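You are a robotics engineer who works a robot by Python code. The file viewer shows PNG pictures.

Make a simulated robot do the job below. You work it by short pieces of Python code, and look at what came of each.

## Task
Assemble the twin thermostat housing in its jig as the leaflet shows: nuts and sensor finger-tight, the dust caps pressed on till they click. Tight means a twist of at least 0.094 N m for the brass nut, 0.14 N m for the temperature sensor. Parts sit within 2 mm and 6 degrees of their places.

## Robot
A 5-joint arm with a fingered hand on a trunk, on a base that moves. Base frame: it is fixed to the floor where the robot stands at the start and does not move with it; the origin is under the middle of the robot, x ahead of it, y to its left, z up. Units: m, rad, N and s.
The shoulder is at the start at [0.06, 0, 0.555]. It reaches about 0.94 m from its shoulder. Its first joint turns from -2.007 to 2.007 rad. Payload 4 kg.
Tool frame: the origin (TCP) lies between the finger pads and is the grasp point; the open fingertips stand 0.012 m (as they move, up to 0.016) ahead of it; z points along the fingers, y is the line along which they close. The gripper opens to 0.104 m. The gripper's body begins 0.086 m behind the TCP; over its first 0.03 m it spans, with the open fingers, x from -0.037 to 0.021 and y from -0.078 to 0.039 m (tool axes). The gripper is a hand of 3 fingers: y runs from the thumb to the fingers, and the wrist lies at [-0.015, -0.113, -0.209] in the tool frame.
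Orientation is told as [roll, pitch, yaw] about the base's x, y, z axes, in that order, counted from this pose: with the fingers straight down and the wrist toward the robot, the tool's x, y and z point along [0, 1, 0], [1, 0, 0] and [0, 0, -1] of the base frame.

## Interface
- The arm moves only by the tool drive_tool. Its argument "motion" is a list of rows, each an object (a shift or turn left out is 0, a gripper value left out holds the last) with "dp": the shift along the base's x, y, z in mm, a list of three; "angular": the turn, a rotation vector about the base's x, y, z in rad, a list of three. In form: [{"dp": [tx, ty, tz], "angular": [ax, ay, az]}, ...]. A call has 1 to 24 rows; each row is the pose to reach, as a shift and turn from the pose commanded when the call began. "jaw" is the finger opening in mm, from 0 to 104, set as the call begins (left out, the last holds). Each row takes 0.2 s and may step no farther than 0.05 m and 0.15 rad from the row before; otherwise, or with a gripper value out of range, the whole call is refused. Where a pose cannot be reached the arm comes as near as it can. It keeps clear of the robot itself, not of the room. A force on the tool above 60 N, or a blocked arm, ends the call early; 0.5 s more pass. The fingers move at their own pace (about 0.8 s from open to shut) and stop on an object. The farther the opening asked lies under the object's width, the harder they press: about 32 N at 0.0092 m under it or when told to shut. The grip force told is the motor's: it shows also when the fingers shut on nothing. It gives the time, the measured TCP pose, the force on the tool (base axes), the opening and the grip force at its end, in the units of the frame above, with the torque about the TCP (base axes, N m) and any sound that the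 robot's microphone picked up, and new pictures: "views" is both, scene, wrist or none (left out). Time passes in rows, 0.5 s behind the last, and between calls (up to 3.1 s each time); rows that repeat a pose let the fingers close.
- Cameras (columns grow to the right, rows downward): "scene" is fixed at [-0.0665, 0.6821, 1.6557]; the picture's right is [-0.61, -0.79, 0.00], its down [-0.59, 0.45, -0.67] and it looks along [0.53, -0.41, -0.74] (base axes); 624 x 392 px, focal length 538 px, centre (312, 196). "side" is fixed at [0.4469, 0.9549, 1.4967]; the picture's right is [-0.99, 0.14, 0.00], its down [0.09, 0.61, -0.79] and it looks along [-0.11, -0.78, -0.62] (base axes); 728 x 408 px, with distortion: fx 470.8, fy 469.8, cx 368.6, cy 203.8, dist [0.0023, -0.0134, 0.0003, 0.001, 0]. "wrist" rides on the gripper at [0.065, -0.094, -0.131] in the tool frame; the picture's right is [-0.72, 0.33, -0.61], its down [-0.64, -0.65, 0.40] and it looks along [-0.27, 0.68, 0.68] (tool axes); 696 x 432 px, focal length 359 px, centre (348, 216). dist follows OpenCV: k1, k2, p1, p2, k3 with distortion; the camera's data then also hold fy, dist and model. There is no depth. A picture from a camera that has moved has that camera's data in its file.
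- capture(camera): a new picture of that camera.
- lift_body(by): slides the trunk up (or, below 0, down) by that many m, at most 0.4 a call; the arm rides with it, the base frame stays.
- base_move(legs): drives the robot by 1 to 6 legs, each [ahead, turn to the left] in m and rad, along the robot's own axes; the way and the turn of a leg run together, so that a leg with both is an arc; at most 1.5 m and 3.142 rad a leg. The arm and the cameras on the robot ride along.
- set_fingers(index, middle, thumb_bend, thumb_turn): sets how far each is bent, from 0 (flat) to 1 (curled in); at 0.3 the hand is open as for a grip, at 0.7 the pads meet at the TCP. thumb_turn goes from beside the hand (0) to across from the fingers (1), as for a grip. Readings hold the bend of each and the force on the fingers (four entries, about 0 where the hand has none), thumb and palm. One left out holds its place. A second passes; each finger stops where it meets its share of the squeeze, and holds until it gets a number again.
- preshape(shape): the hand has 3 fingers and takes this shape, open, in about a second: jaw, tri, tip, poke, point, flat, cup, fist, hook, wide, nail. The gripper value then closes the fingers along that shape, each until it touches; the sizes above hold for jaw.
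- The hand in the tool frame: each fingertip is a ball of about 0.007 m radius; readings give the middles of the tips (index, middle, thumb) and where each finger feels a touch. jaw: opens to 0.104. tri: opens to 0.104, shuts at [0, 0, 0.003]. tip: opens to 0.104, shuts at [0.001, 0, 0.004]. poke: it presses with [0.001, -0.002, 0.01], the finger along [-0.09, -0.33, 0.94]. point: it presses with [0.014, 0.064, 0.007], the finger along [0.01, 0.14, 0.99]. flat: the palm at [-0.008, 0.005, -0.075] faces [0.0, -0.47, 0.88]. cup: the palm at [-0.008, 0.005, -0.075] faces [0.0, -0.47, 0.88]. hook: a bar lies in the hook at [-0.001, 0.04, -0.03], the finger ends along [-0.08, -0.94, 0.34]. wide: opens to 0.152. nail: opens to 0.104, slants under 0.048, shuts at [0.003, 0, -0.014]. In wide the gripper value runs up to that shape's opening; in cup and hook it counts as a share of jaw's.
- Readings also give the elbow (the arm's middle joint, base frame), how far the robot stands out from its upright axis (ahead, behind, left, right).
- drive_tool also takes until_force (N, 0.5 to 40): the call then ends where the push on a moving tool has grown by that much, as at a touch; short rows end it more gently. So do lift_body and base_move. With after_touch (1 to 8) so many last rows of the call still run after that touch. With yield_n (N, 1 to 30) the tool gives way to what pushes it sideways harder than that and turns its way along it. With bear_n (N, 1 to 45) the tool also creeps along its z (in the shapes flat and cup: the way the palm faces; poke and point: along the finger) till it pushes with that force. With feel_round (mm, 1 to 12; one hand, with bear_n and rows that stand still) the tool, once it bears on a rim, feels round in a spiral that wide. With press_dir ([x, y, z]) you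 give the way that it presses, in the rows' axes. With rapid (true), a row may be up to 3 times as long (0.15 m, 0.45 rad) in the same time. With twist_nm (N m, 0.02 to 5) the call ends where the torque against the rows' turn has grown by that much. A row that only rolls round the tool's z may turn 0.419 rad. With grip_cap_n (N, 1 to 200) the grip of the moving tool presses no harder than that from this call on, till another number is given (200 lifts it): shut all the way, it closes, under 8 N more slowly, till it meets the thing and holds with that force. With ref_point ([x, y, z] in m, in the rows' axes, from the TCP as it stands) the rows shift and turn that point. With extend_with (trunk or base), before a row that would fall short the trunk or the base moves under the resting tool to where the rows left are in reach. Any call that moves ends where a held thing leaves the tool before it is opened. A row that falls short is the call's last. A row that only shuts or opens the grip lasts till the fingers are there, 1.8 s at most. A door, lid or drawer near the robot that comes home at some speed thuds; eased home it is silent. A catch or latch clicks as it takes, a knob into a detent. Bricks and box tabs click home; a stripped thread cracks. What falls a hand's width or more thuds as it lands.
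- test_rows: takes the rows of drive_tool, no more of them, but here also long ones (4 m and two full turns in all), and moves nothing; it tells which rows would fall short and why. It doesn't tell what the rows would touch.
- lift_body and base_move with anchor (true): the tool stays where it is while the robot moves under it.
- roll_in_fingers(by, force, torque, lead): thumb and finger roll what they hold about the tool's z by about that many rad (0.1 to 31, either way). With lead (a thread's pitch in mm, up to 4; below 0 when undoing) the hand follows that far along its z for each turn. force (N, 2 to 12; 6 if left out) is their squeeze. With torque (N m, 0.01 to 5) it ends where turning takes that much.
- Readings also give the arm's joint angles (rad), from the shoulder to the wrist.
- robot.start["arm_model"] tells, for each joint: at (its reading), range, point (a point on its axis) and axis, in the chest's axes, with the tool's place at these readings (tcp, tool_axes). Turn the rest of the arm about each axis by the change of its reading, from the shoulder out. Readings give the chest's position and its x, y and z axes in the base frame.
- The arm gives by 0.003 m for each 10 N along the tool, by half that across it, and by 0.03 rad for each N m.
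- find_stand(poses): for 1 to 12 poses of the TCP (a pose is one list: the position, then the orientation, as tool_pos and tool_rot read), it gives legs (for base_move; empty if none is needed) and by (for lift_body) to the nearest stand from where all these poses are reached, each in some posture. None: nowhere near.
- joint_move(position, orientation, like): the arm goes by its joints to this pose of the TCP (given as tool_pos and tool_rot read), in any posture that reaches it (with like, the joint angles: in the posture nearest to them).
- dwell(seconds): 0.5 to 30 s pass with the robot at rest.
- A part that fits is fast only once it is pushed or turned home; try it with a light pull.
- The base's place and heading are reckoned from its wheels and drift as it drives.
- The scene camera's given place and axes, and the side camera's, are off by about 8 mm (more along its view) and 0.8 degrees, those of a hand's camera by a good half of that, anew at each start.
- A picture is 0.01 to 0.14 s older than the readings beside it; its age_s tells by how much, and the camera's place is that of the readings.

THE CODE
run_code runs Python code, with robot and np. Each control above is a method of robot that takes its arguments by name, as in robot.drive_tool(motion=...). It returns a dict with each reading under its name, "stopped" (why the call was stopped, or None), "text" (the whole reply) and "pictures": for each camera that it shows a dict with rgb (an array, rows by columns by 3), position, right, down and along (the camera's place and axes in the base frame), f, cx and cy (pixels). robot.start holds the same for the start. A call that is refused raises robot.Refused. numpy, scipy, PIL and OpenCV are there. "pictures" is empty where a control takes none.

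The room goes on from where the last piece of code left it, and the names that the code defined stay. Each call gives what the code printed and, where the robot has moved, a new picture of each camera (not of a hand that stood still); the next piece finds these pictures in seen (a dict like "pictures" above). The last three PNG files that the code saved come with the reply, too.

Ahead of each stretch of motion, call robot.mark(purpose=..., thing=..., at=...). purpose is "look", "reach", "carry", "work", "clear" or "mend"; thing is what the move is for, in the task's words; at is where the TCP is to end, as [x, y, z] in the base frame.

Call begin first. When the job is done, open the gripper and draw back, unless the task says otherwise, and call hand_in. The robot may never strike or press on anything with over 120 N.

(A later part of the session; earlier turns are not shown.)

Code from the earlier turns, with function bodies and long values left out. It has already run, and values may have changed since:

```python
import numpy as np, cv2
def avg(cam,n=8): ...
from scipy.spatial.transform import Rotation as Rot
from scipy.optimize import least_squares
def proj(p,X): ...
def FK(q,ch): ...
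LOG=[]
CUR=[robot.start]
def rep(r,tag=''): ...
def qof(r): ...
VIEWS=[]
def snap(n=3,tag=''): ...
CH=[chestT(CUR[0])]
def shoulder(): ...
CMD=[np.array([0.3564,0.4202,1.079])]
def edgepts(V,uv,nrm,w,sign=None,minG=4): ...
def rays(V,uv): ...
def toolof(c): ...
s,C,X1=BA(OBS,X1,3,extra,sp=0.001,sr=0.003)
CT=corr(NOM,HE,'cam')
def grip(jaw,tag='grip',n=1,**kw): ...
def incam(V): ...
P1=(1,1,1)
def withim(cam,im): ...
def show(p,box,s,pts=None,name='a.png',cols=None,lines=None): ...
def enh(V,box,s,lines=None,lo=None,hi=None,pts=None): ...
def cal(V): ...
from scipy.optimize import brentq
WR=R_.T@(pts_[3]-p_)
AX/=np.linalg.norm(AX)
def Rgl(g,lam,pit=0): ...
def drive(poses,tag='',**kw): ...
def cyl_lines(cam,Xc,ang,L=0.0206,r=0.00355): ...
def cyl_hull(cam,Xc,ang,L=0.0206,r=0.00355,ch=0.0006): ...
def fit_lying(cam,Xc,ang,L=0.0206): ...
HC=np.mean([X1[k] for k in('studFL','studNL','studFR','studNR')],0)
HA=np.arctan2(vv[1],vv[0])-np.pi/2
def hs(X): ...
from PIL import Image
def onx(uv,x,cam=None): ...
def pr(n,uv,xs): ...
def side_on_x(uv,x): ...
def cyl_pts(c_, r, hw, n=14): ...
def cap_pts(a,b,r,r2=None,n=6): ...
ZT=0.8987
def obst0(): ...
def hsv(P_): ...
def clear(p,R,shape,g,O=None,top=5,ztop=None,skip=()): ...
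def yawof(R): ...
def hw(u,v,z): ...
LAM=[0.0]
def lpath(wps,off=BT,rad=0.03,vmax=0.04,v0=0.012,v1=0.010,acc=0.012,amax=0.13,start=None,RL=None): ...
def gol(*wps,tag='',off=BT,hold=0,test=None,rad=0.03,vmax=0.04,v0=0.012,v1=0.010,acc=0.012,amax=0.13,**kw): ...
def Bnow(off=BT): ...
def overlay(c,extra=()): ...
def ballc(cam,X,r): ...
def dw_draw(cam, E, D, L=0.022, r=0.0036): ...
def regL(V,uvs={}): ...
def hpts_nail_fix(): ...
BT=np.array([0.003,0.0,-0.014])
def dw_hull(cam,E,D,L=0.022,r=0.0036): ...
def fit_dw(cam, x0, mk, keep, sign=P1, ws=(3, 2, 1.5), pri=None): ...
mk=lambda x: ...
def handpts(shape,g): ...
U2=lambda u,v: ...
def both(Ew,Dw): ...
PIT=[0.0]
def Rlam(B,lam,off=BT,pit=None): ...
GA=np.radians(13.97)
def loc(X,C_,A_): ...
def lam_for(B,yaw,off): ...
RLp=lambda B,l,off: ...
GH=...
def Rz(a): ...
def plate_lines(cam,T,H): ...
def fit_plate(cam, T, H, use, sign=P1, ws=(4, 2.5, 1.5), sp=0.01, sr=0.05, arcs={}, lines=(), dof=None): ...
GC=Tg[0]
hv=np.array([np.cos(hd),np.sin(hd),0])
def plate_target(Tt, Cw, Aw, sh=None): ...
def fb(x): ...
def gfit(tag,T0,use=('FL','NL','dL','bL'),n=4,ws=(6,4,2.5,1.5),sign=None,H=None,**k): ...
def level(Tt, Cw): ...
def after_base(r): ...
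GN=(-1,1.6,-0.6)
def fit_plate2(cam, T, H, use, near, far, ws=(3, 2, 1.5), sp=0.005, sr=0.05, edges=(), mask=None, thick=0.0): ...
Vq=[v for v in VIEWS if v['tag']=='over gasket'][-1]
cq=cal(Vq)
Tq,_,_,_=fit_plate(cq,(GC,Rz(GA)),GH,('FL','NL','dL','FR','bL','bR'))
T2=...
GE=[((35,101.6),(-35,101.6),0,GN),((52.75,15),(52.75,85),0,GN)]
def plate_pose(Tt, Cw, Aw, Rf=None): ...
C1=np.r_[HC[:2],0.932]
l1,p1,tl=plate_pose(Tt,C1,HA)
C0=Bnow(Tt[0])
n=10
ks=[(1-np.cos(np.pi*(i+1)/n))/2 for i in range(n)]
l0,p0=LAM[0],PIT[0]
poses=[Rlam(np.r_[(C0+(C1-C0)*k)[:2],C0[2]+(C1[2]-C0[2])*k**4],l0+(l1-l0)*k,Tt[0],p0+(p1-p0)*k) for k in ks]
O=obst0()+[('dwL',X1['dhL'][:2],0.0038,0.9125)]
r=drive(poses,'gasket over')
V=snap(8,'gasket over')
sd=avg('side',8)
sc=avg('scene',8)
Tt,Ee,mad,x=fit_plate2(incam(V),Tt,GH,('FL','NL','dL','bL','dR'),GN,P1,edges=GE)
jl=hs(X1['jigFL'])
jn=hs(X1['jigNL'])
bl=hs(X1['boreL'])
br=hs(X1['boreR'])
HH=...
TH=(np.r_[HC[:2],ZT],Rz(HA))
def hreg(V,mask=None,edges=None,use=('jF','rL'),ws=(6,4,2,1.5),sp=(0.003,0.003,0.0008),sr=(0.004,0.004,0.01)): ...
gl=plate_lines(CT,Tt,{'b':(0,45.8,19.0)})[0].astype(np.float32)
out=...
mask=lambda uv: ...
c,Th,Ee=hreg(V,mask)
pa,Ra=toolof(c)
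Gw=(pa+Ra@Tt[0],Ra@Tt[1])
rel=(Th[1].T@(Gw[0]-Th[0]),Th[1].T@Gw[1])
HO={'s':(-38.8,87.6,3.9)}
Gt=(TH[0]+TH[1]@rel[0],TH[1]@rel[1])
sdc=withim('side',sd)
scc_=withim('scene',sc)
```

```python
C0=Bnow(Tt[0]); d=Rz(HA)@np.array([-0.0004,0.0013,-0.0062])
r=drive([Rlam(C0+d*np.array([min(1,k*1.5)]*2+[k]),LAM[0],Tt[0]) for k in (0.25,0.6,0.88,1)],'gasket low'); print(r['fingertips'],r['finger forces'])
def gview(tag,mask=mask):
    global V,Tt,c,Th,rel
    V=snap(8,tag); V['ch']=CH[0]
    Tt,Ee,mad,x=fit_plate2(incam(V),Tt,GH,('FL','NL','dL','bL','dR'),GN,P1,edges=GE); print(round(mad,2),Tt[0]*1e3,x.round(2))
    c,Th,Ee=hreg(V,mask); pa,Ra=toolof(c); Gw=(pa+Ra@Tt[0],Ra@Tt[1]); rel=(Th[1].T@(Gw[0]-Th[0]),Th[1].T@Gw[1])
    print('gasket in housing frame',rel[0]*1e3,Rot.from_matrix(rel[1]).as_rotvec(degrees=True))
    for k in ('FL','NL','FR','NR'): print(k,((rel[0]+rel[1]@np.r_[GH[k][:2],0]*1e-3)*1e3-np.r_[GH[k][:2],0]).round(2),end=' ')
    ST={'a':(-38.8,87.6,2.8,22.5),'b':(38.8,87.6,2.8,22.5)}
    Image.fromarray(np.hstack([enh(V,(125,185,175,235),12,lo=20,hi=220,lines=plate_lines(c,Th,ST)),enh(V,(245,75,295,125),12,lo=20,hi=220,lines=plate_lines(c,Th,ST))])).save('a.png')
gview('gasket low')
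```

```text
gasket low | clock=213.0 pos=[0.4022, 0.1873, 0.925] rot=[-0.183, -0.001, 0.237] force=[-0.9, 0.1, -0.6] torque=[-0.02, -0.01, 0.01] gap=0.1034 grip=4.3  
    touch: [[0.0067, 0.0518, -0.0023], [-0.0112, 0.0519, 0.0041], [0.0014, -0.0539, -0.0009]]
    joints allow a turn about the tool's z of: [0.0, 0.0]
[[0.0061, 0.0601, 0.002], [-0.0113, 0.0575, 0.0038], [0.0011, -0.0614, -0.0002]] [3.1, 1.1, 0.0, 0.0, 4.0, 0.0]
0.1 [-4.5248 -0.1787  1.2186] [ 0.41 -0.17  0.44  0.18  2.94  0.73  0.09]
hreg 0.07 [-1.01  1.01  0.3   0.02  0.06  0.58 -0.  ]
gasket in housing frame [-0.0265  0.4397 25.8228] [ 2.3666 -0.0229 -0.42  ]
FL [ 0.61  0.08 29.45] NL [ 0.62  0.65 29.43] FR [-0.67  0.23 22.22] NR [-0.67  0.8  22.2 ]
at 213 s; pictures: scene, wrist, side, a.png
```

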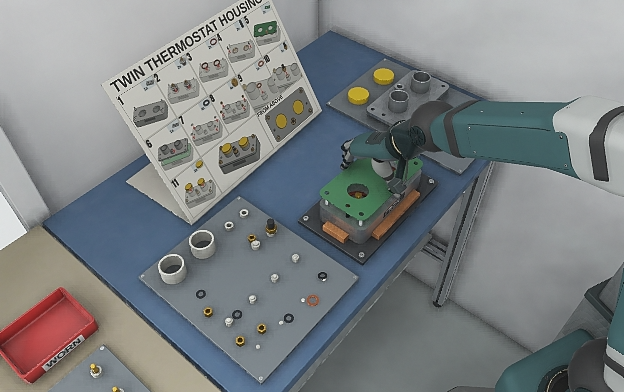

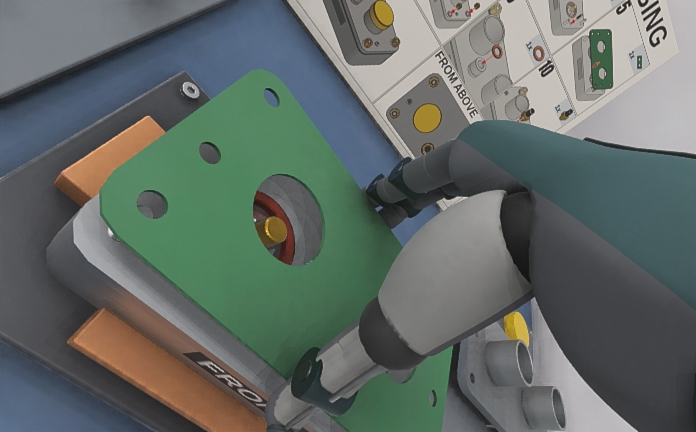

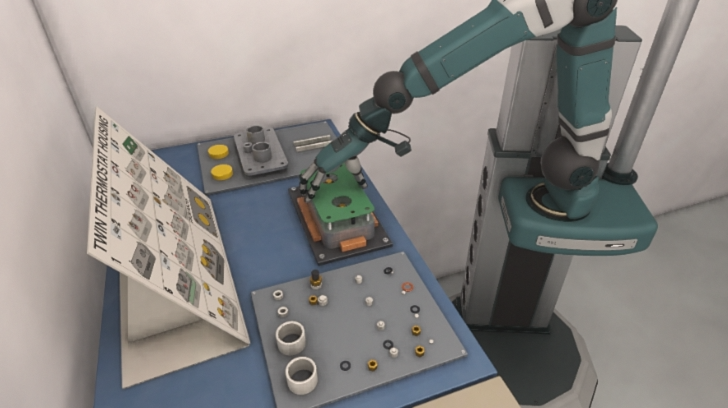

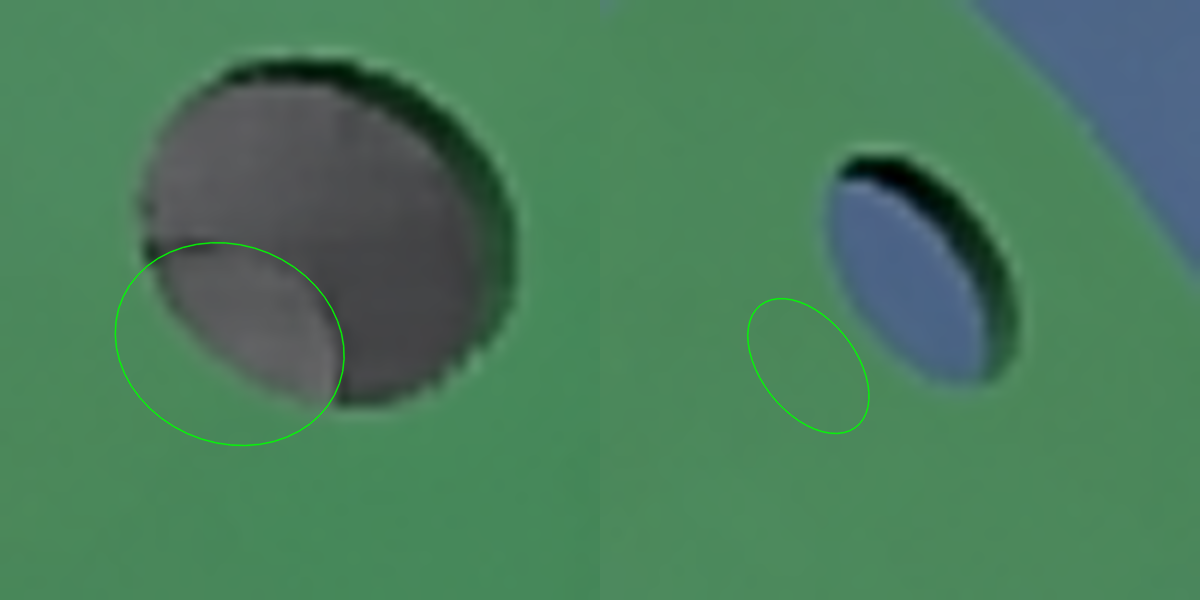

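```python
C0=Bnow(Tt[0]); d=Rz(HA)@np.array([-0.0003,-0.0004,-0.009])
r=drive([Rlam(C0+d*np.array([min(1,k*4)]*2+[k]),LAM[0],Tt[0]) for k in (0.15,0.35,0.58,0.8,1)],'gasket on studs',until_force=3); print(r['fingertips'],r['finger forces'])
gview('gasket on studs')
```

```text
gasket on studs | clock=214.5 pos=[0.4028, 0.1863, 0.9166] rot=[-0.183, -0.001, 0.237] force=[0.2, -0.1, -1.0] torque=[0.02, 0.0, 0.02] gap=0.1027 grip=4.6  
    touch: [[0.0067, 0.0514, -0.0022], [-0.0115, 0.0531, 0.0044], [0.0009, -0.0541, -0.0016]]
    joints allow a turn about the tool's z of: [0.0, 0.0]
[[0.0061, 0.0601, 0.002], [-0.0113, 0.0575, 0.0038], [0.0, -0.0603, 0.0007]] [3.1, 1.0, 0.0, 0.0, 3.7, 0.0]
0.11 [-4.8632 -0.1973  1.2832] [-0.34 -0.02  0.06 -0.14  0.37 -0.66  0.09]
hreg 0.11 [-0.97  1.27  0.53  0.16  0.24  0.55  0.02]
gasket in housing frame [-0.5946 -0.4183 17.3505] [ 2.434  -0.1485  0.0119]
FL [-0.62 -0.49 21.17] NL [-0.62 -0.5  20.97] FR [-0.57 -0.33 13.73] NR [-0.57 -0.35 13.53]
at 214 s; pictures: scene, wrist, side, a.png
```

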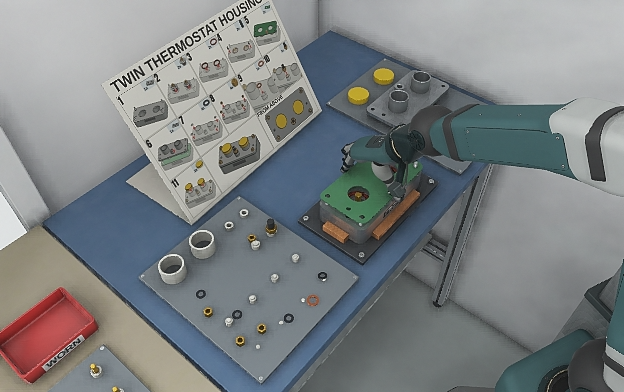

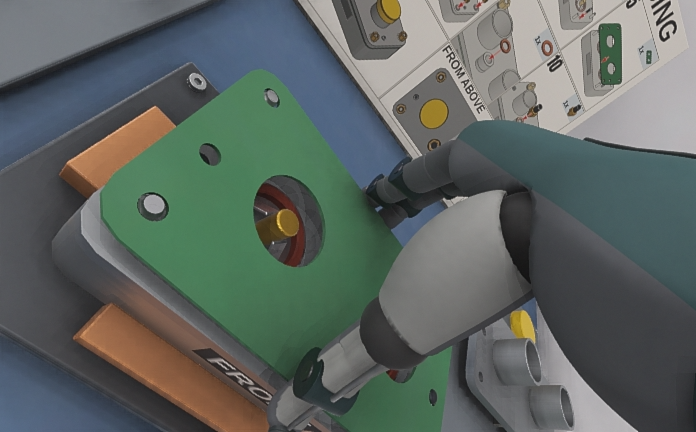

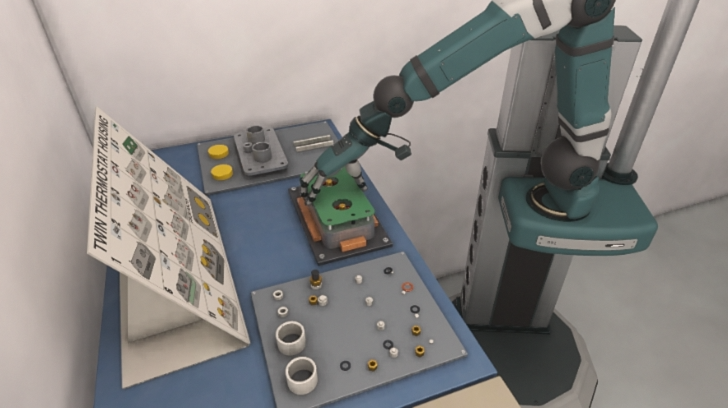

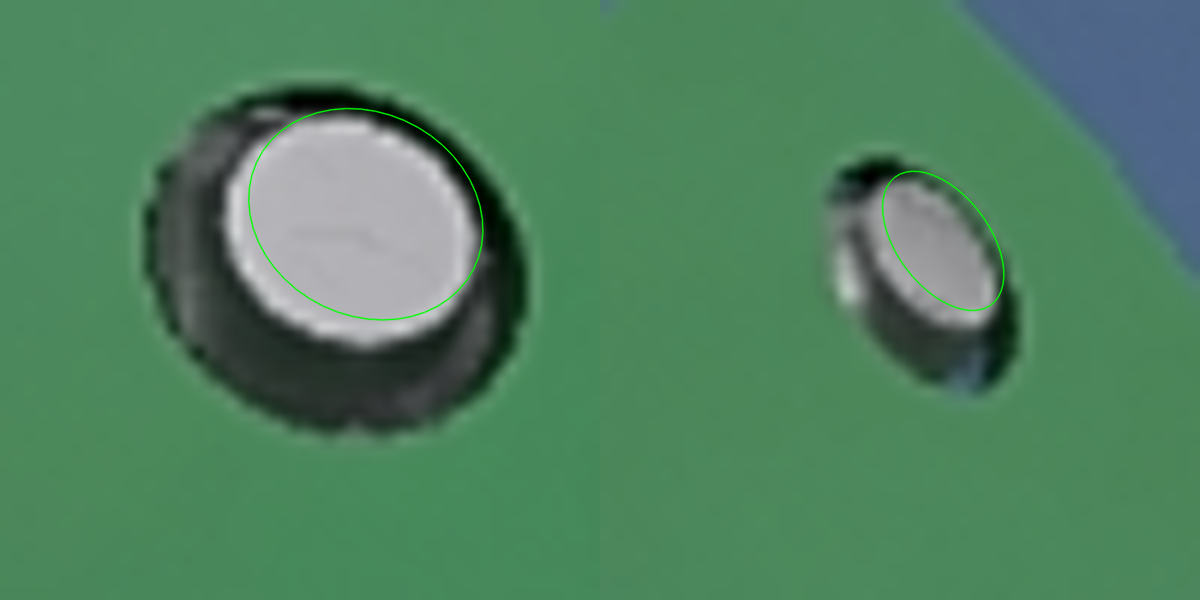

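```python
C0=Bnow(Tt[0]); d=Rz(HA)@np.array([0.0003,0.0002,-0.016])
r=drive([Rlam(C0+d*np.array([min(1,k*4)]*2+[k]),LAM[0],Tt[0]) for k in (0.15,0.32,0.5,0.67,0.82,0.93,1,1)],'gasket home',until_force=3.5); print(r['fingertips'],r['finger forces'],(Bnow(Tt[0])-C0)*1e3)
V=snap(8,'gasket home'); V['ch']=CH[0]
T2,Ee,mad,x=fit_plate2(incam(V),Tt,GH,('FL','NL','dL','bL'),GN,False,edges=GE,ws=(8,5,3,1.5)); print(round(mad,2),T2[0]*1e3,x.round(2))
pa,Ra=toolof(cal(V)); print(pa+Ra@T2[0],Rot.from_matrix(Ra@T2[1]).as_rotvec(degrees=True))
Image.fromarray(show(V,(20,40,480,432),3,name=None)).save('a.png')
```

```text
gasket home | clock=216.2 pos=[0.4027, 0.1874, 0.9024] rot=[-0.183, -0.001, 0.237] force=[-0.2, -0.8, 1.7] torque=[-0.01, 0.03, 0.03] gap=0.0997 grip=4.8  
    touch: [[0.0064, 0.0533, -0.002], [-0.011, 0.053, 0.0029], [0.0009, -0.0534, -0.0011]]
    joints allow a turn about the tool's z of: [0.0, 0.0]
[[0.0049, 0.0602, 0.001], [-0.0118, 0.0585, 0.004], [0.0, -0.0603, 0.0007]] [3.9, 0.9, 0.0, 0.1, 4.8, 0.0] [  0.244    0.2655 -16.    ]
0.12 [-4.875  -0.0032  0.7003] [-0.01  0.19 -0.58 -0.01 -4.8   0.53  0.14]
[0.4038 0.182  0.9014] [-0.18   -0.0297 13.7393]
at 216 s; pictures: scene, wrist, side, a.png
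```

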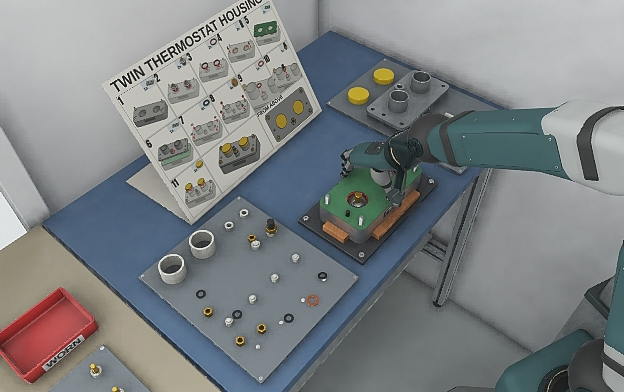

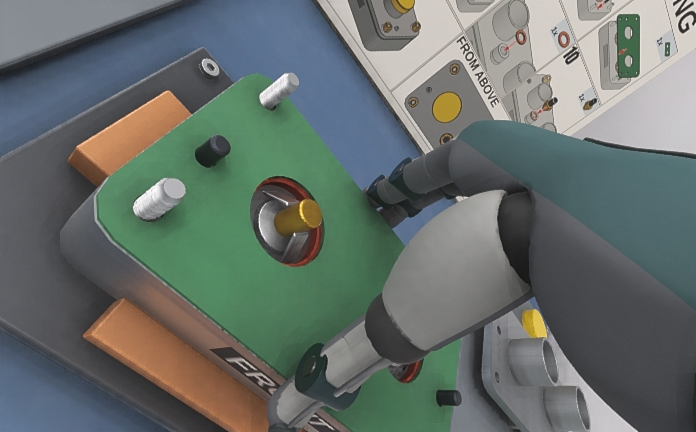

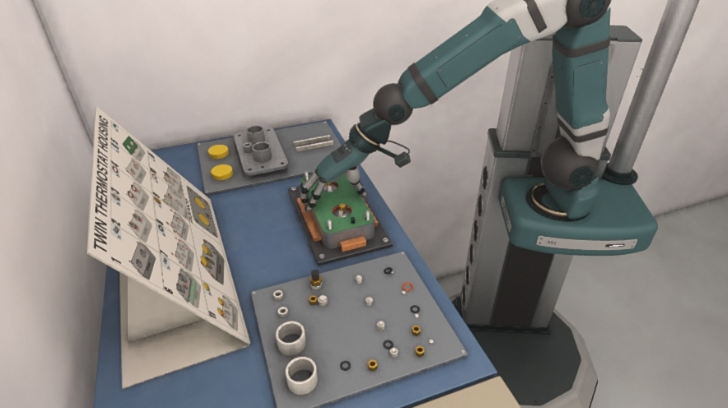

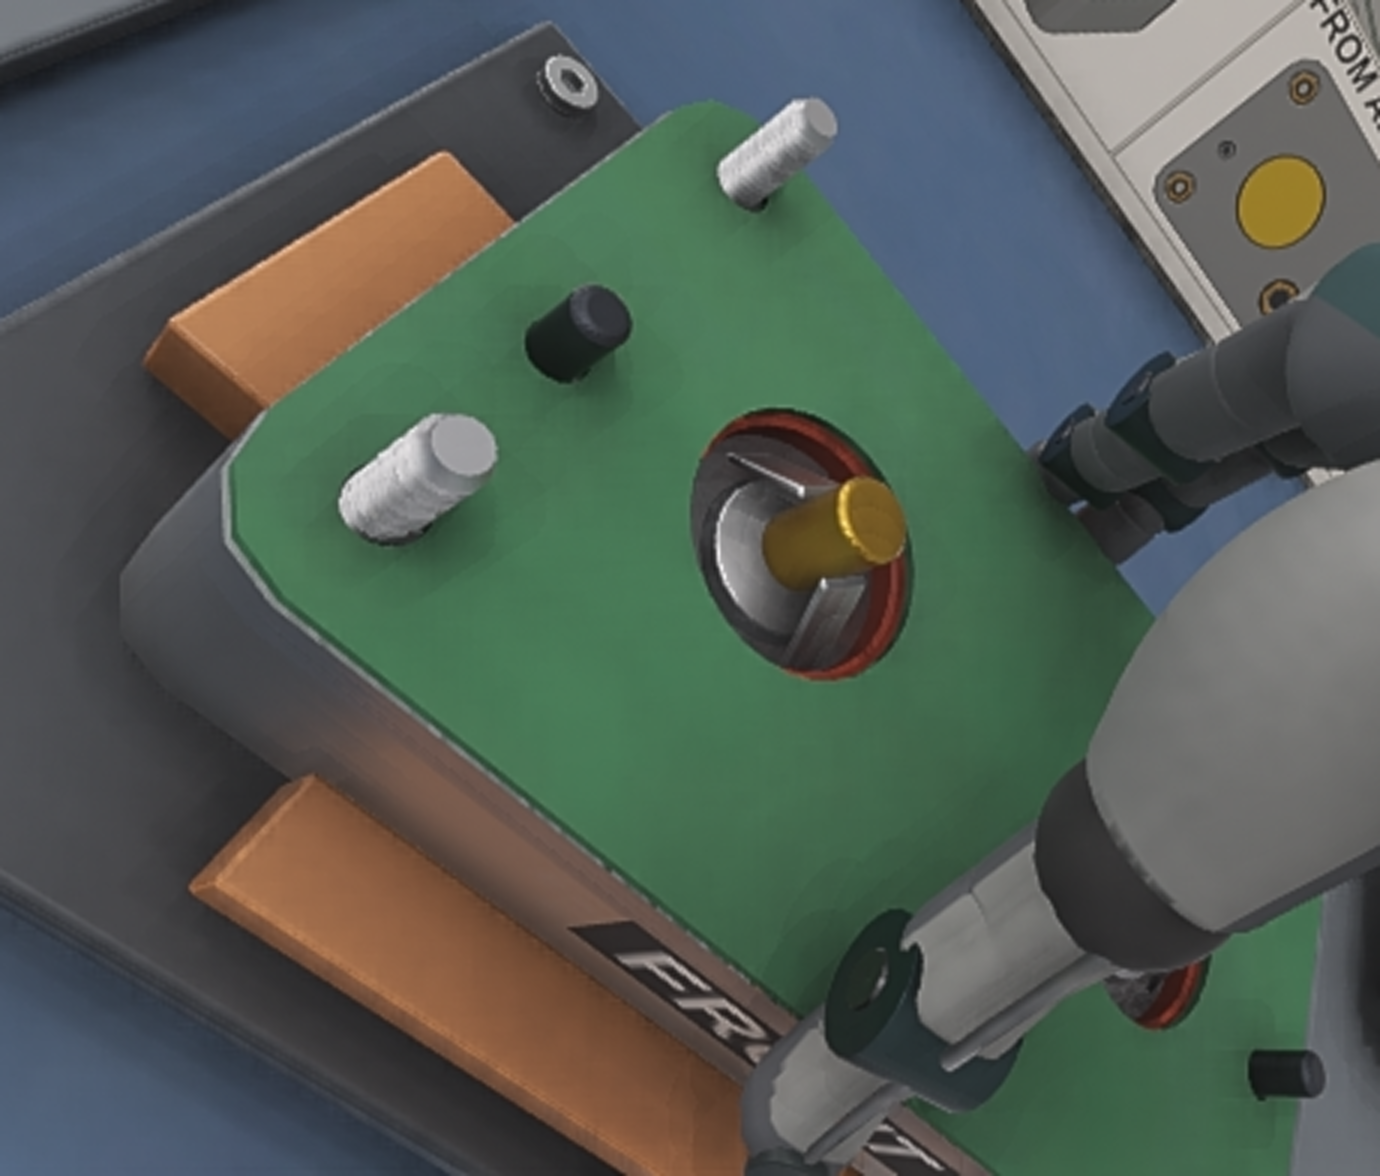

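```python
gv=lambda t:[v for v in VIEWS if v['tag']==t][-1]
vs=[gv('gasket held 3'),gv('lift8'),gv('lift8d'),gv('gasket over')]
Image.fromarray(np.vstack([np.hstack([enh(v,(260,350,320,432),6,lo=10,hi=130) for v in vs]),np.hstack([enh(v,(360,160,420,235),6,lo=10,hi=110) for v in vs])])).save('a.png')
for tag,rr in LOG[:22]:
    print(tag,rr['clock'],rr.get('contact_force'),rr.get('grasp_force'),rr.get('finger_gap'),[l for l in rr['text'].split('\n') if l.startswith(('touch','mean'))])
```

```text
base 6.4 [0.9, 0.3, 0.9] 0.0 0.1035 []
lift 11.7 [0.4, 0.1, 0.1] 0.0 0.1035 []
swing 17.1 [-0.5, 0.0, -0.7] 0.0 0.0404 []
hover th1 19.0 [0.2, -0.1, 0.2] 0.0 0.0318 []
down 20.3 [-1.0, 0.3, -0.2] 0.1 0.0301 []
grip 21.6 [0.4, 0.8, 0.4] 6.3 0.0077 ['mean force: [0.09, 0.21, 0.44]', 'touch: [[0.001, 0.0029, 0.0047], -, [0.001, -0.0088, 0.0068]]']
lift 23.1 [-0.3, 0.2, -1.7] 14.4 0.0052 ['touch: [-, [-0.009, 0.0073, 0.0055], [-0.0005, -0.0038, 0.0023]]']
over boreR 25.9 [0.1, -0.7, -1.0] 14.1 0.0045 ['touch: [-, [-0.0097, 0.006, 0.0047], [-0.0004, -0.0039, 0.0031]]']
in bore 28.5 [-0.9, -0.4, -1.0] 14.2 0.0045 ['touch: [-, [-0.0096, 0.0062, 0.0044], [-0.0012, -0.0037, 0.001]]']
seat 29.6 [0.1, 1.1, 0.2] 13.8 0.0045 ['touch: [-, [-0.0109, 0.0052, 0.005], [-0.0014, -0.0042, 0.0023]]']
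seat 31.6 [0.0, 0.3, 1.1] 13.8 0.0044 ['touch: [-, [-0.0115, 0.0049, 0.0057], [-0.0011, -0.0049, 0.002]]']
release 32.9 [-0.3, 0.0, 0.3] 0.1 0.026 ['mean force: [0.03, 0.37, 0.51]']
rise 33.8 [0.0, 0.0, -0.6] 0.0 0.0267 []
tip 34.7 [-0.8, 0.2, 0.1] 0.1 0.1035 []
hover th2 38.0 [0.4, 0.8, -0.4] 0.0 0.0306 []
down 39.3 [0.0, 0.6, 0.2] 0.0 0.0253 []
grip 41.0 [0.3, 0.0, 0.3] 10.5 0.0052 ['mean force: [0.21, 0.2, 0.29]', 'touch: [[0.0, 0.0055, 0.0043], -, [0.0011, -0.0065, 0.0029]]']
over boreL 44.8 [0.2, -0.1, -1.2] 10.2 0.0057 ['touch: [[-0.0001, 0.0049, 0.0035], -, [0.001, -0.0071, 0.0029]]']
seat th2 47.3 [-0.2, -0.5, 2.2] 10.2 0.0058 ['touch: [[0.0, 0.0056, 0.0036], -, [0.0014, -0.0067, 0.0026]]']
release 48.8 [0.0, -0.9, -0.1] 0.1 0.0208 ['mean force: [-0.21, -0.05, 0.82]']
hover or1 51.7 [-0.1, -0.3, 0.1] 0.1 0.0581 []
touch 54.1 [0.7, -0.2, 0.2] 0.0 0.0519 []
at 216 s; pictures: a.png
```

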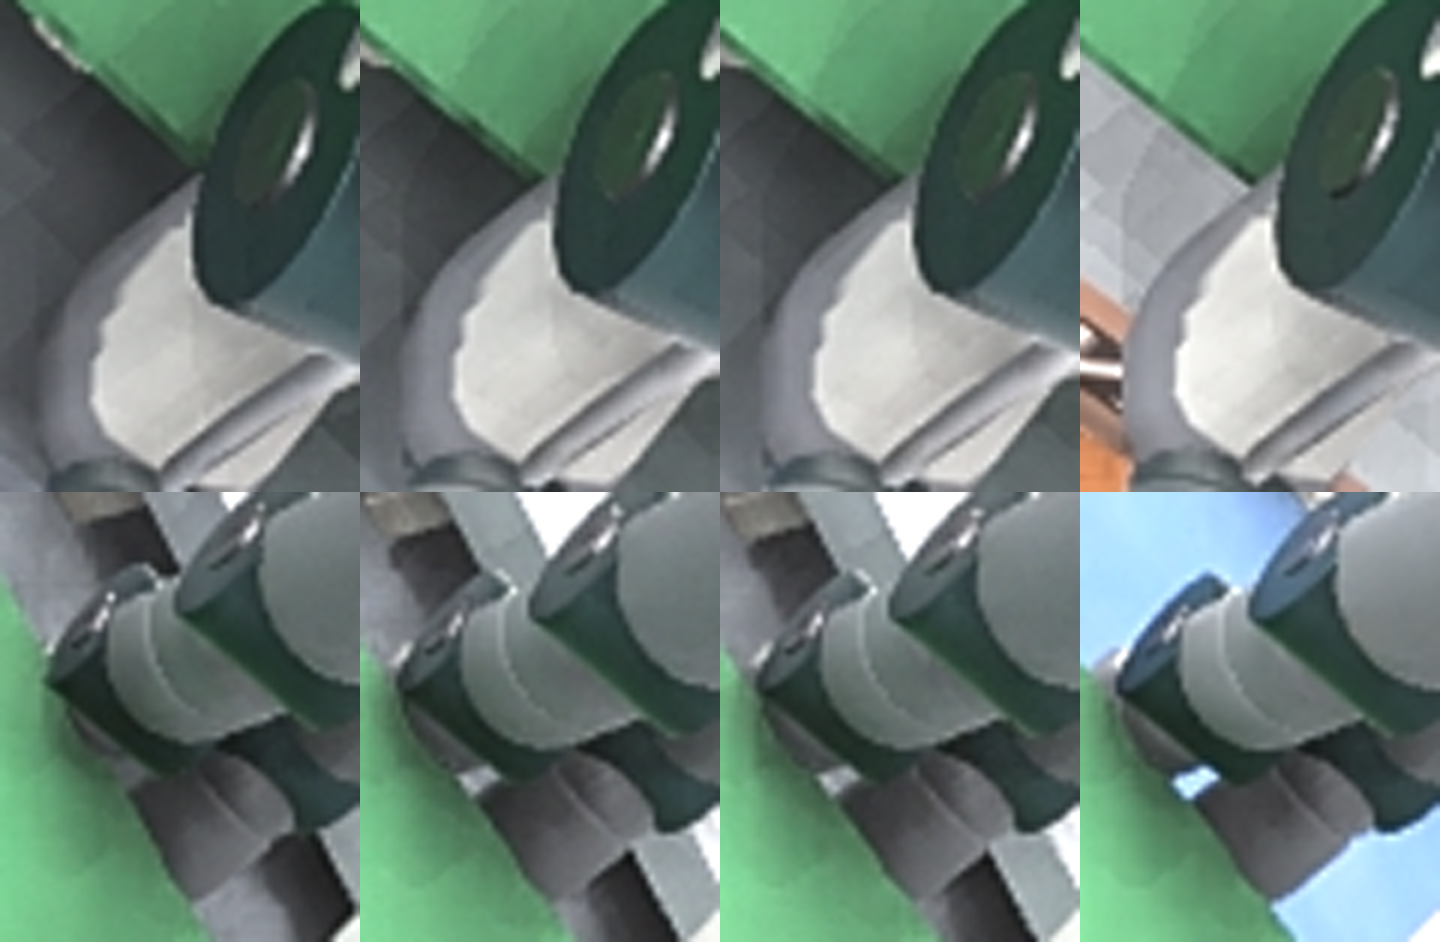

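```python
FLIP=[0]
def Rlam(B,lam,off=BT,pit=None,sh=None):
    pit=PIT[0] if pit is None else pit; sh=shoulder() if sh is None else sh
    def e(g):
        R=Rgl(g,-lam,pit); a=(np.array(B)-R@off+R@WR-sh)[:2]; b=(R@AX)[:2]; return a[0]*b[1]-a[1]*b[0]
    b=np.arctan2(*(np.array(B)-sh)[1::-1]); ax=Rgl(0,-lam,pit)@AX; g0=b-np.arctan2(ax[1],ax[0])+np.pi*FLIP[0]
    g=brentq(e,g0-0.4,g0+0.4); R=Rgl(g,-lam,pit); return np.array(B)-R@off,R
def IK(p,R,ch,q0):
    def f(q):
        P_,R_,_=FK(q,ch); return np.r_[P_-p,0.2*Rot.from_matrix(R_@R.T).as_rotvec()]
    s=least_squares(f,q0,xtol=1e-12,ftol=1e-12); return s.x,np.linalg.norm(s.fun)
CHo={'FL':(38.8,87.6,4.5),'NL':(-38.8,87.6,4.5),'dL':(8.9,87.6,4.2),'FR':(38.8,-87.6,4.5),'NR':(-38.8,-87.6,4.5),'dR':(8.9,-87.6,4.2)}
TC0=(np.array([0.5834,-0.0845,0.8768]),Rz(np.radians(13.5)))
res={}
for tag,use in (('tray2 nail',('FL','NL','dL','NR','dR')),('over gasket',('FL','NL','dL','NR','dR'))):
    Vq=gv(tag); cq=cal(Vq); T,Ee,mad,x=fit_plate2(cq,TC0,CHo,use,P1,P1,ws=(4,3,2,1.5),sp=(0.005,0.005,0.003),sr=(0.004,0.004,0.03)); print(tag,T[0],Rot.from_matrix(T[1]).as_rotvec(degrees=True),mad,x[6]); res[tag]=(cq,T)
cq,T=res['over gasket']
HX={'nL':(0,45.8,21,32),'nLi':(0,45.8,18,32),'nLb':(0,45.8,21,0),'nR':(0,-45.8,21,32),'bo':(28,0,10,17),'bob':(28,0,10,0),'boi':(28,0,5,17)}
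a=enh(gv('over gasket'),(235,10,425,230),5,lo=20,hi=200,lines=plate_lines(cq,T,{**CHo,**HX})); cq2,T2=res['tray2 nail']
b=enh(gv('tray2 nail'),(200,0,390,220),5,lo=20,hi=200,lines=plate_lines(cq2,T2,{**CHo,**HX}))
Image.fromarray(np.hstack([a,b])).save('a.png')
ch=CH[0]
for dz in (0.0,0.08,0.12,0.16,0.2):
    chh=(ch[0]+hv*0.04+[0,0,dz],ch[1]); sh=chh[0]+chh[1]@[0.06,0,0]; out=[]
    for z in (0.917,0.95,1.0):
        FLIP[0]=1; p,R=Rlam(hw(-28,0,z),np.radians(11),np.array([0,0,0.003]),np.radians(5),sh); FLIP[0]=0
        q,e=IK(p,R,chh,[1.4,0.6,1.0,1.9,2.8]); out.append((q.round(2).tolist(),round(e,4)))
    print(dz,out)
print(qof(CUR[0]))
```

```text
tray2 nail [ 0.5827 -0.0848  0.8774] [-0.1951 -0.0316 13.7575] 0.11269463435105297 -0.15322838315784865
over gasket [ 0.5828 -0.0847  0.8771] [-0.1626 -0.145  13.848 ] 0.13049379228800345 -0.0938150705007152
0.0 [([1.5, 0.59, 1.31, 1.83, 2.79], np.float64(0.0002)), ([1.5, 0.57, 1.25, 1.91, 2.79], np.float64(0.0002)), ([1.5, 0.55, 1.13, 2.04, 2.79], np.float64(0.0002))]
0.08 [([1.5, 0.67, 1.42, 1.65, 2.79], np.float64(0.0002)), ([1.5, 0.63, 1.38, 1.72, 2.79], np.float64(0.0002)), ([1.5, 0.58, 1.31, 1.84, 2.79], np.float64(0.0002))]
0.12 [([1.5, 0.72, 1.44, 1.56, 2.79], np.float64(0.0002)), ([1.5, 0.67, 1.42, 1.63, 2.79], np.float64(0.0002)), ([1.5, 0.62, 1.37, 1.74, 2.79], np.float64(0.0002))]
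0.16 [([1.5, 0.78, 1.46, 1.49, 2.79], np.float64(0.0002)), ([1.5, 0.73, 1.45, 1.55, 2.79], np.float64(0.0002)), ([1.5, 0.66, 1.41, 1.65, 2.79], np.float64(0.0002))]
0.2 [([1.5, 0.85, 1.46, 1.41, 2.79], np.float64(0.0002)), ([1.5, 0.79, 1.46, 1.47, 2.79], np.float64(0.0002)), ([1.5, 0.71, 1.44, 1.57, 2.79], np.float64(0.0002))]
[ 1.401  0.105  2.093  0.276 -0.298]
at 216 s; pictures: a.png
```

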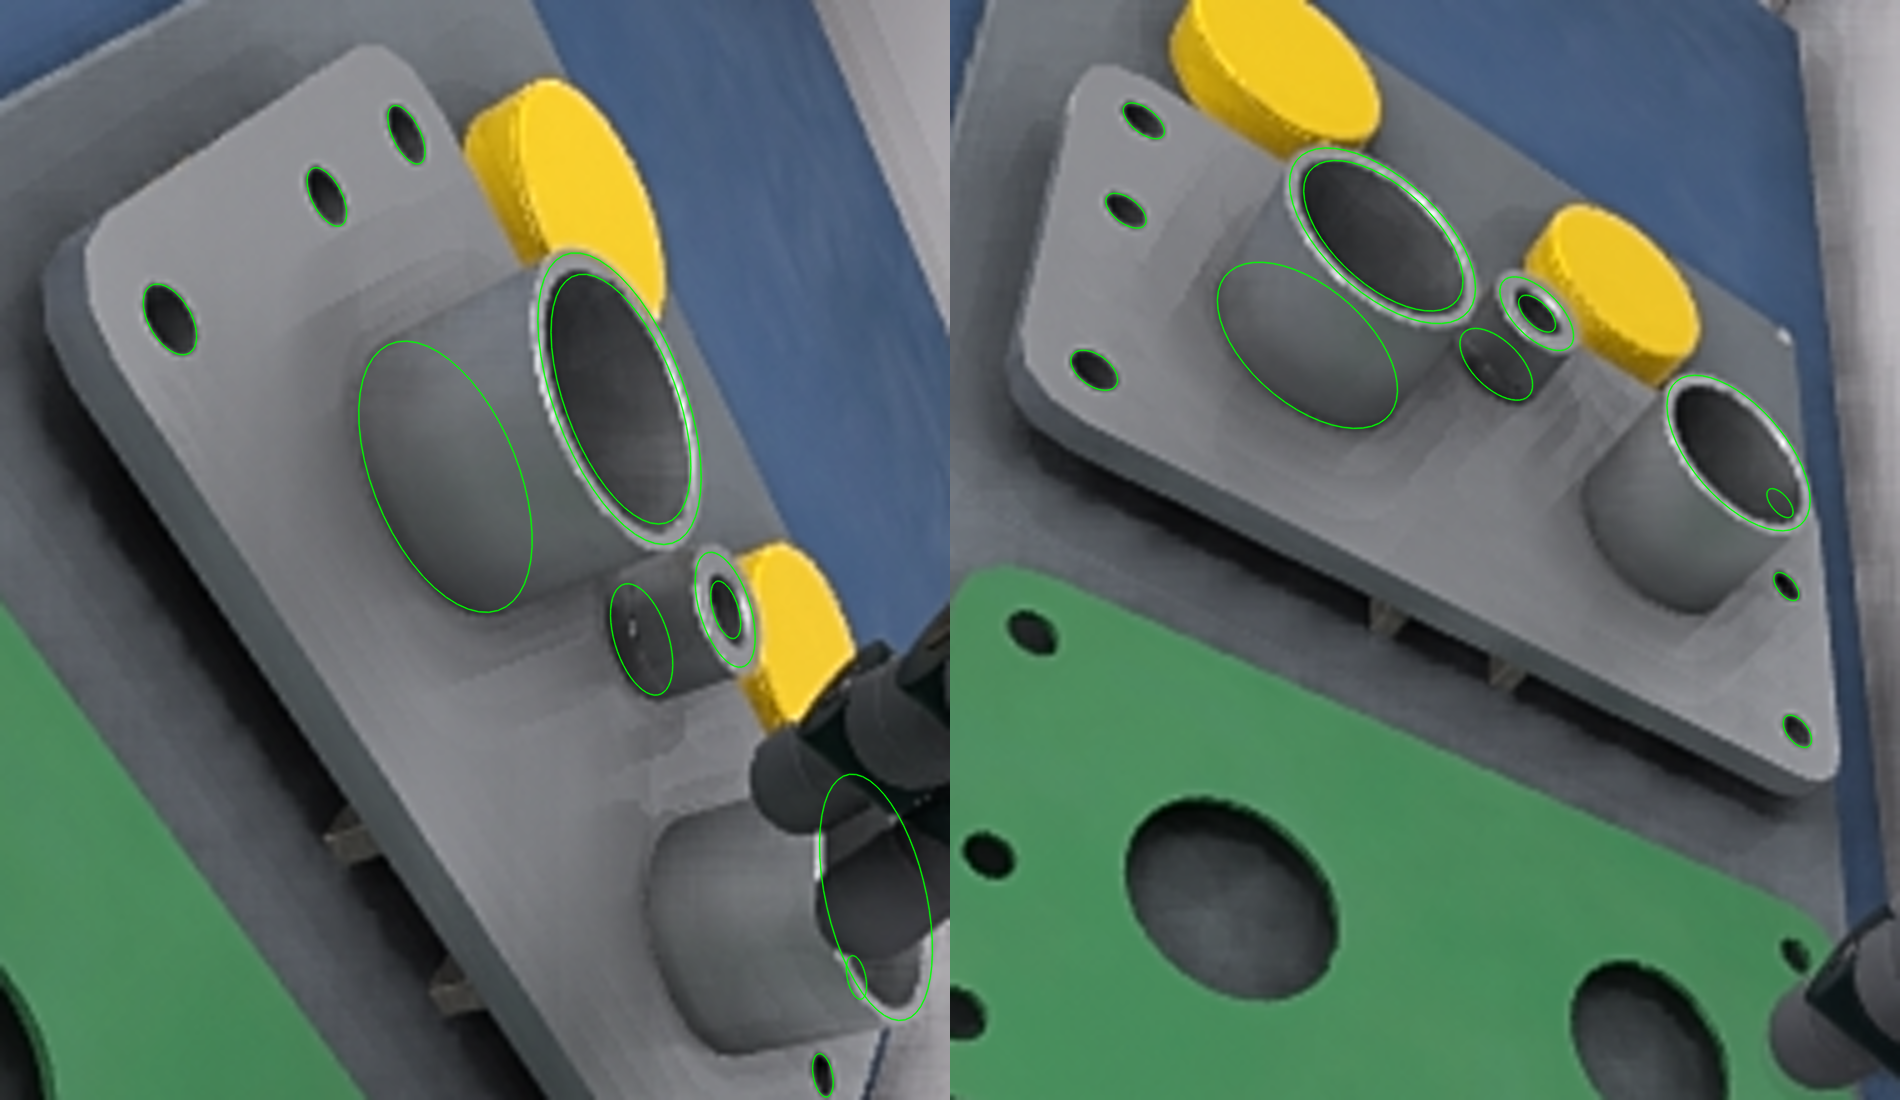

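```python
robot.mark(purpose='clear',thing='gasket',at=[0.403,0.187,0.99])
r=grip(128,'release',n=2,grip_cap_n=30)
assert r['grasp_force']<0.5 and 'touch: ' not in r['text'], 'not free'
r=rep(robot.lift_body(by=0.09),'trunk up'); after_base(r)
V=snap(6,'gasket placed'); V['ch']=CH[0]; SC3=avg('scene',6); SD3=avg('side',6)
robot.mark(purpose='reach',thing='cover',at=[0.610,-0.078,0.889])
r=rep(robot.preshape(shape='tri'),'tri'); print(r['fingertips'])
Image.fromarray(show(V,(0,0,696,432),2,name=None)).save('a.png')
```

```text
release | clock=217.5 pos=[0.4038, 0.1865, 0.9011] rot=[-0.183, -0.001, 0.237] force=[-0.5, 0.0, -0.3] torque=[0.02, -0.01, 0.02] gap=0.1277 grip=0.1  
    mean force: [0.07, 0.13, 0.36]
    joints allow a turn about the tool's z of: [0.0, 0.0]
   tips [[0.0062, 0.0702, -0.0051], [-0.0117, 0.0704, -0.0026], [-0.0006, -0.0715, -0.0052]] ff [0.0, 0.1, 0.0, 0.0, 0.1, 0.0]
trunk up | clock=219.2 pos=[0.403, 0.1861, 0.9901] rot=[-0.181, -0.001, 0.239] force=[-0.4, 0.2, 0.7] torque=[0.01, 0.0, 0.01] gap=0.1282 grip=0.0  
[-0.1082, 0.122, 1.399] shoulder [-0.0959  0.1833  1.0419] cmd [0.4024 0.1879 0.9902] [-0.1803 -0.0006  0.2341]
tri | clock=220.1 pos=[0.4032, 0.1861, 0.9904] rot=[-0.181, -0.001, 0.239] force=[-0.1, 0.3, -0.5] torque=[-0.01, 0.01, -0.03] gap=0.0963 grip=0.0  
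[[0.0086, 0.0596, 0.0028], [-0.0077, 0.0598, 0.0042], [0.0017, -0.0603, 0.0004]]
at 220 s; pictures: scene, wrist, side, a.png
```

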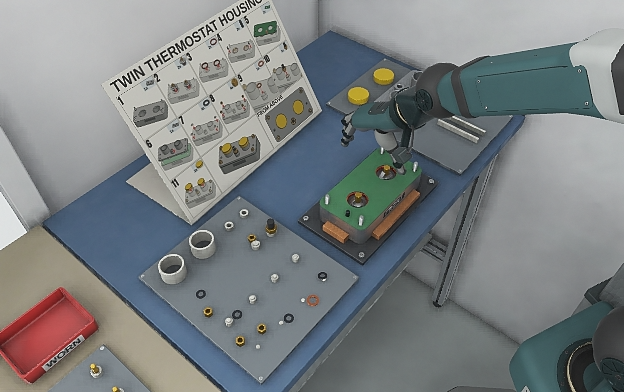

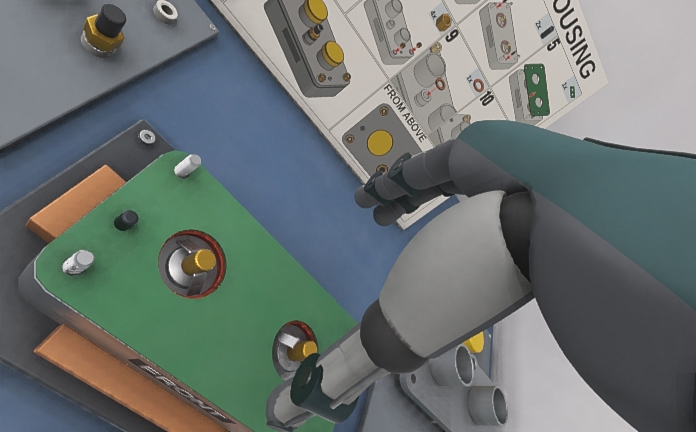

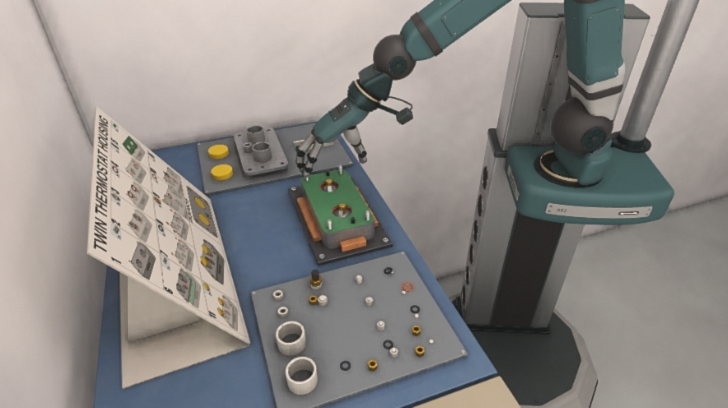

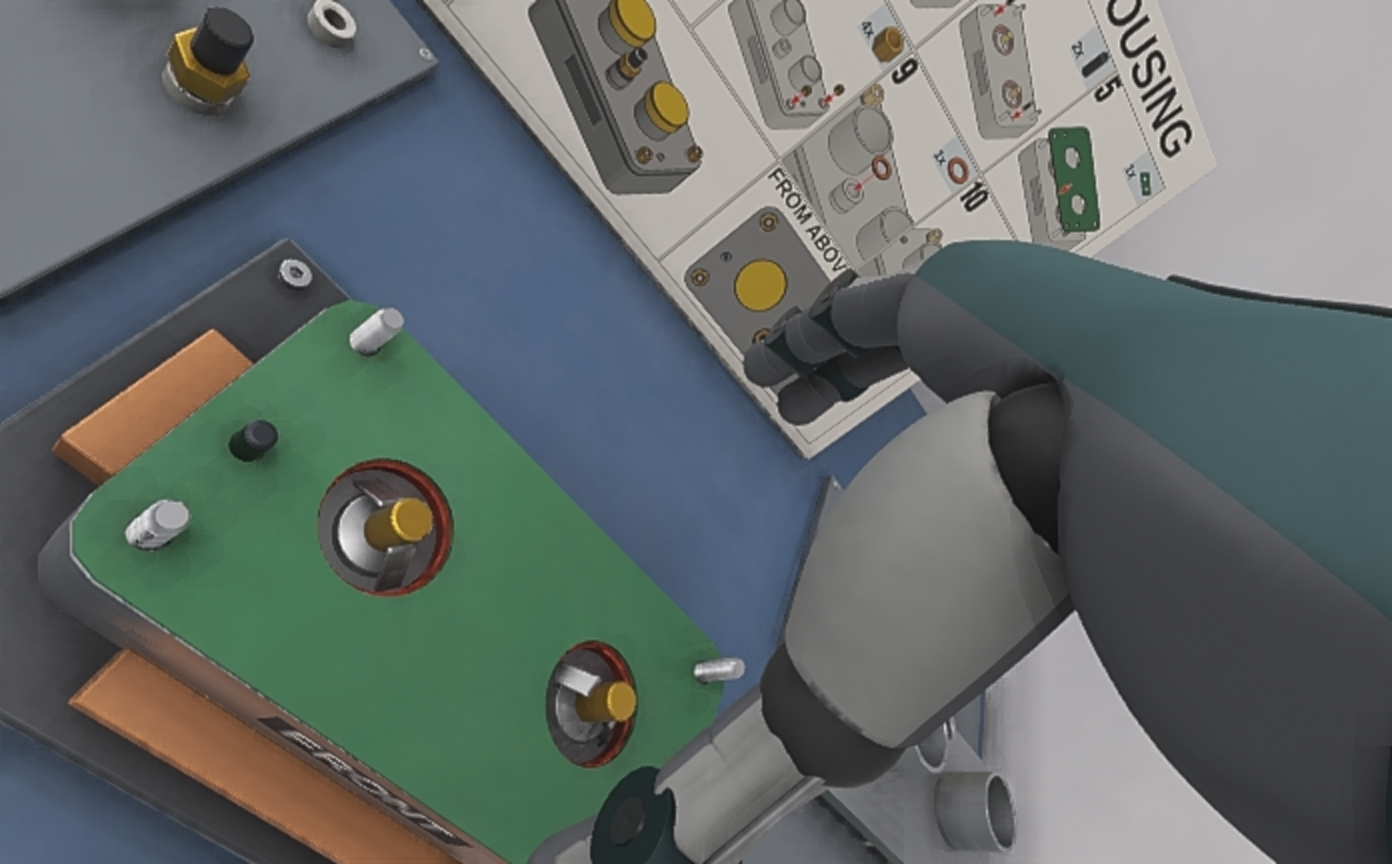

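```python
r=rep(robot.base_move(legs=[[-0.20,0.0]]),'base back'); after_base(r)
TCv=res['over gasket'][1]; CA=np.radians(13.8); CC=TCv[0]; BO=CC+Rz(CA)@np.array([0.028,0,0])
TT=np.array([0.0005,0,0.0035]); P0=PIT[0]; PIT[0]=np.radians(3.3)
for l in (8,10.5,13): print(l,yawof(Rlam(BO+[0,0,0.01],np.radians(l),TT)[1]))
w=[(BO+[-0.06,0.012,0.10],10.5),(BO+[0,0,0.048],10.5)]
gol(*w,off=TT,test=True)
r=gol(*w,off=TT,tag='over boss',jaw=42,hold=1); print(r['fingertips'])
V=snap(8,'over boss'); V['ch']=CH[0]; c=cal(V)
HX={'nL':(0,45.8,21.5,32),'nLi':(0,45.8,18,32),'bo':(28,0,10.4,17),'boi':(28,0,5,17),'nR':(0,-45.8,21.5,32)}
Image.fromarray(show(V,(40,20,480,400),3,name=None,lines=plate_lines(c,(CC,Rz(CA)),{**CHo,**HX}))).save('a.png')
```

```text
base back | clock=222.1 pos=[0.3679, -0.0117, 0.9897] rot=[-0.181, -0.001, 0.239] force=[0.9, -0.1, -0.2] torque=[0.03, 0.0, 0.01] gap=0.1018 grip=0.0  
[-0.14, -0.0739, 1.41] shoulder [-0.1294 -0.0158  1.0424] cmd [ 0.3687 -0.0107  0.99  ] [-0.1803 -0.0006  0.2351]
8 6.042268150352126
10.5 9.629126339436043
13 13.078484228216103
9 [0.038 0.059] every row is in reach
over boss | clock=224.4 pos=[0.6118, -0.078, 0.9286] rot=[-0.182, 0.056, 0.169] force=[0.2, 0.6, -0.4] torque=[-0.03, 0.02, 0.03] gap=0.0417 grip=0.0  
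    joints allow a turn about the tool's z of: [0.0, 0.0]
[[0.0073, 0.028, 0.0036], [-0.0079, 0.0274, 0.0044], [0.0007, -0.0299, 0.0035]]
at 224 s; pictures: scene, wrist, side, a.png
```

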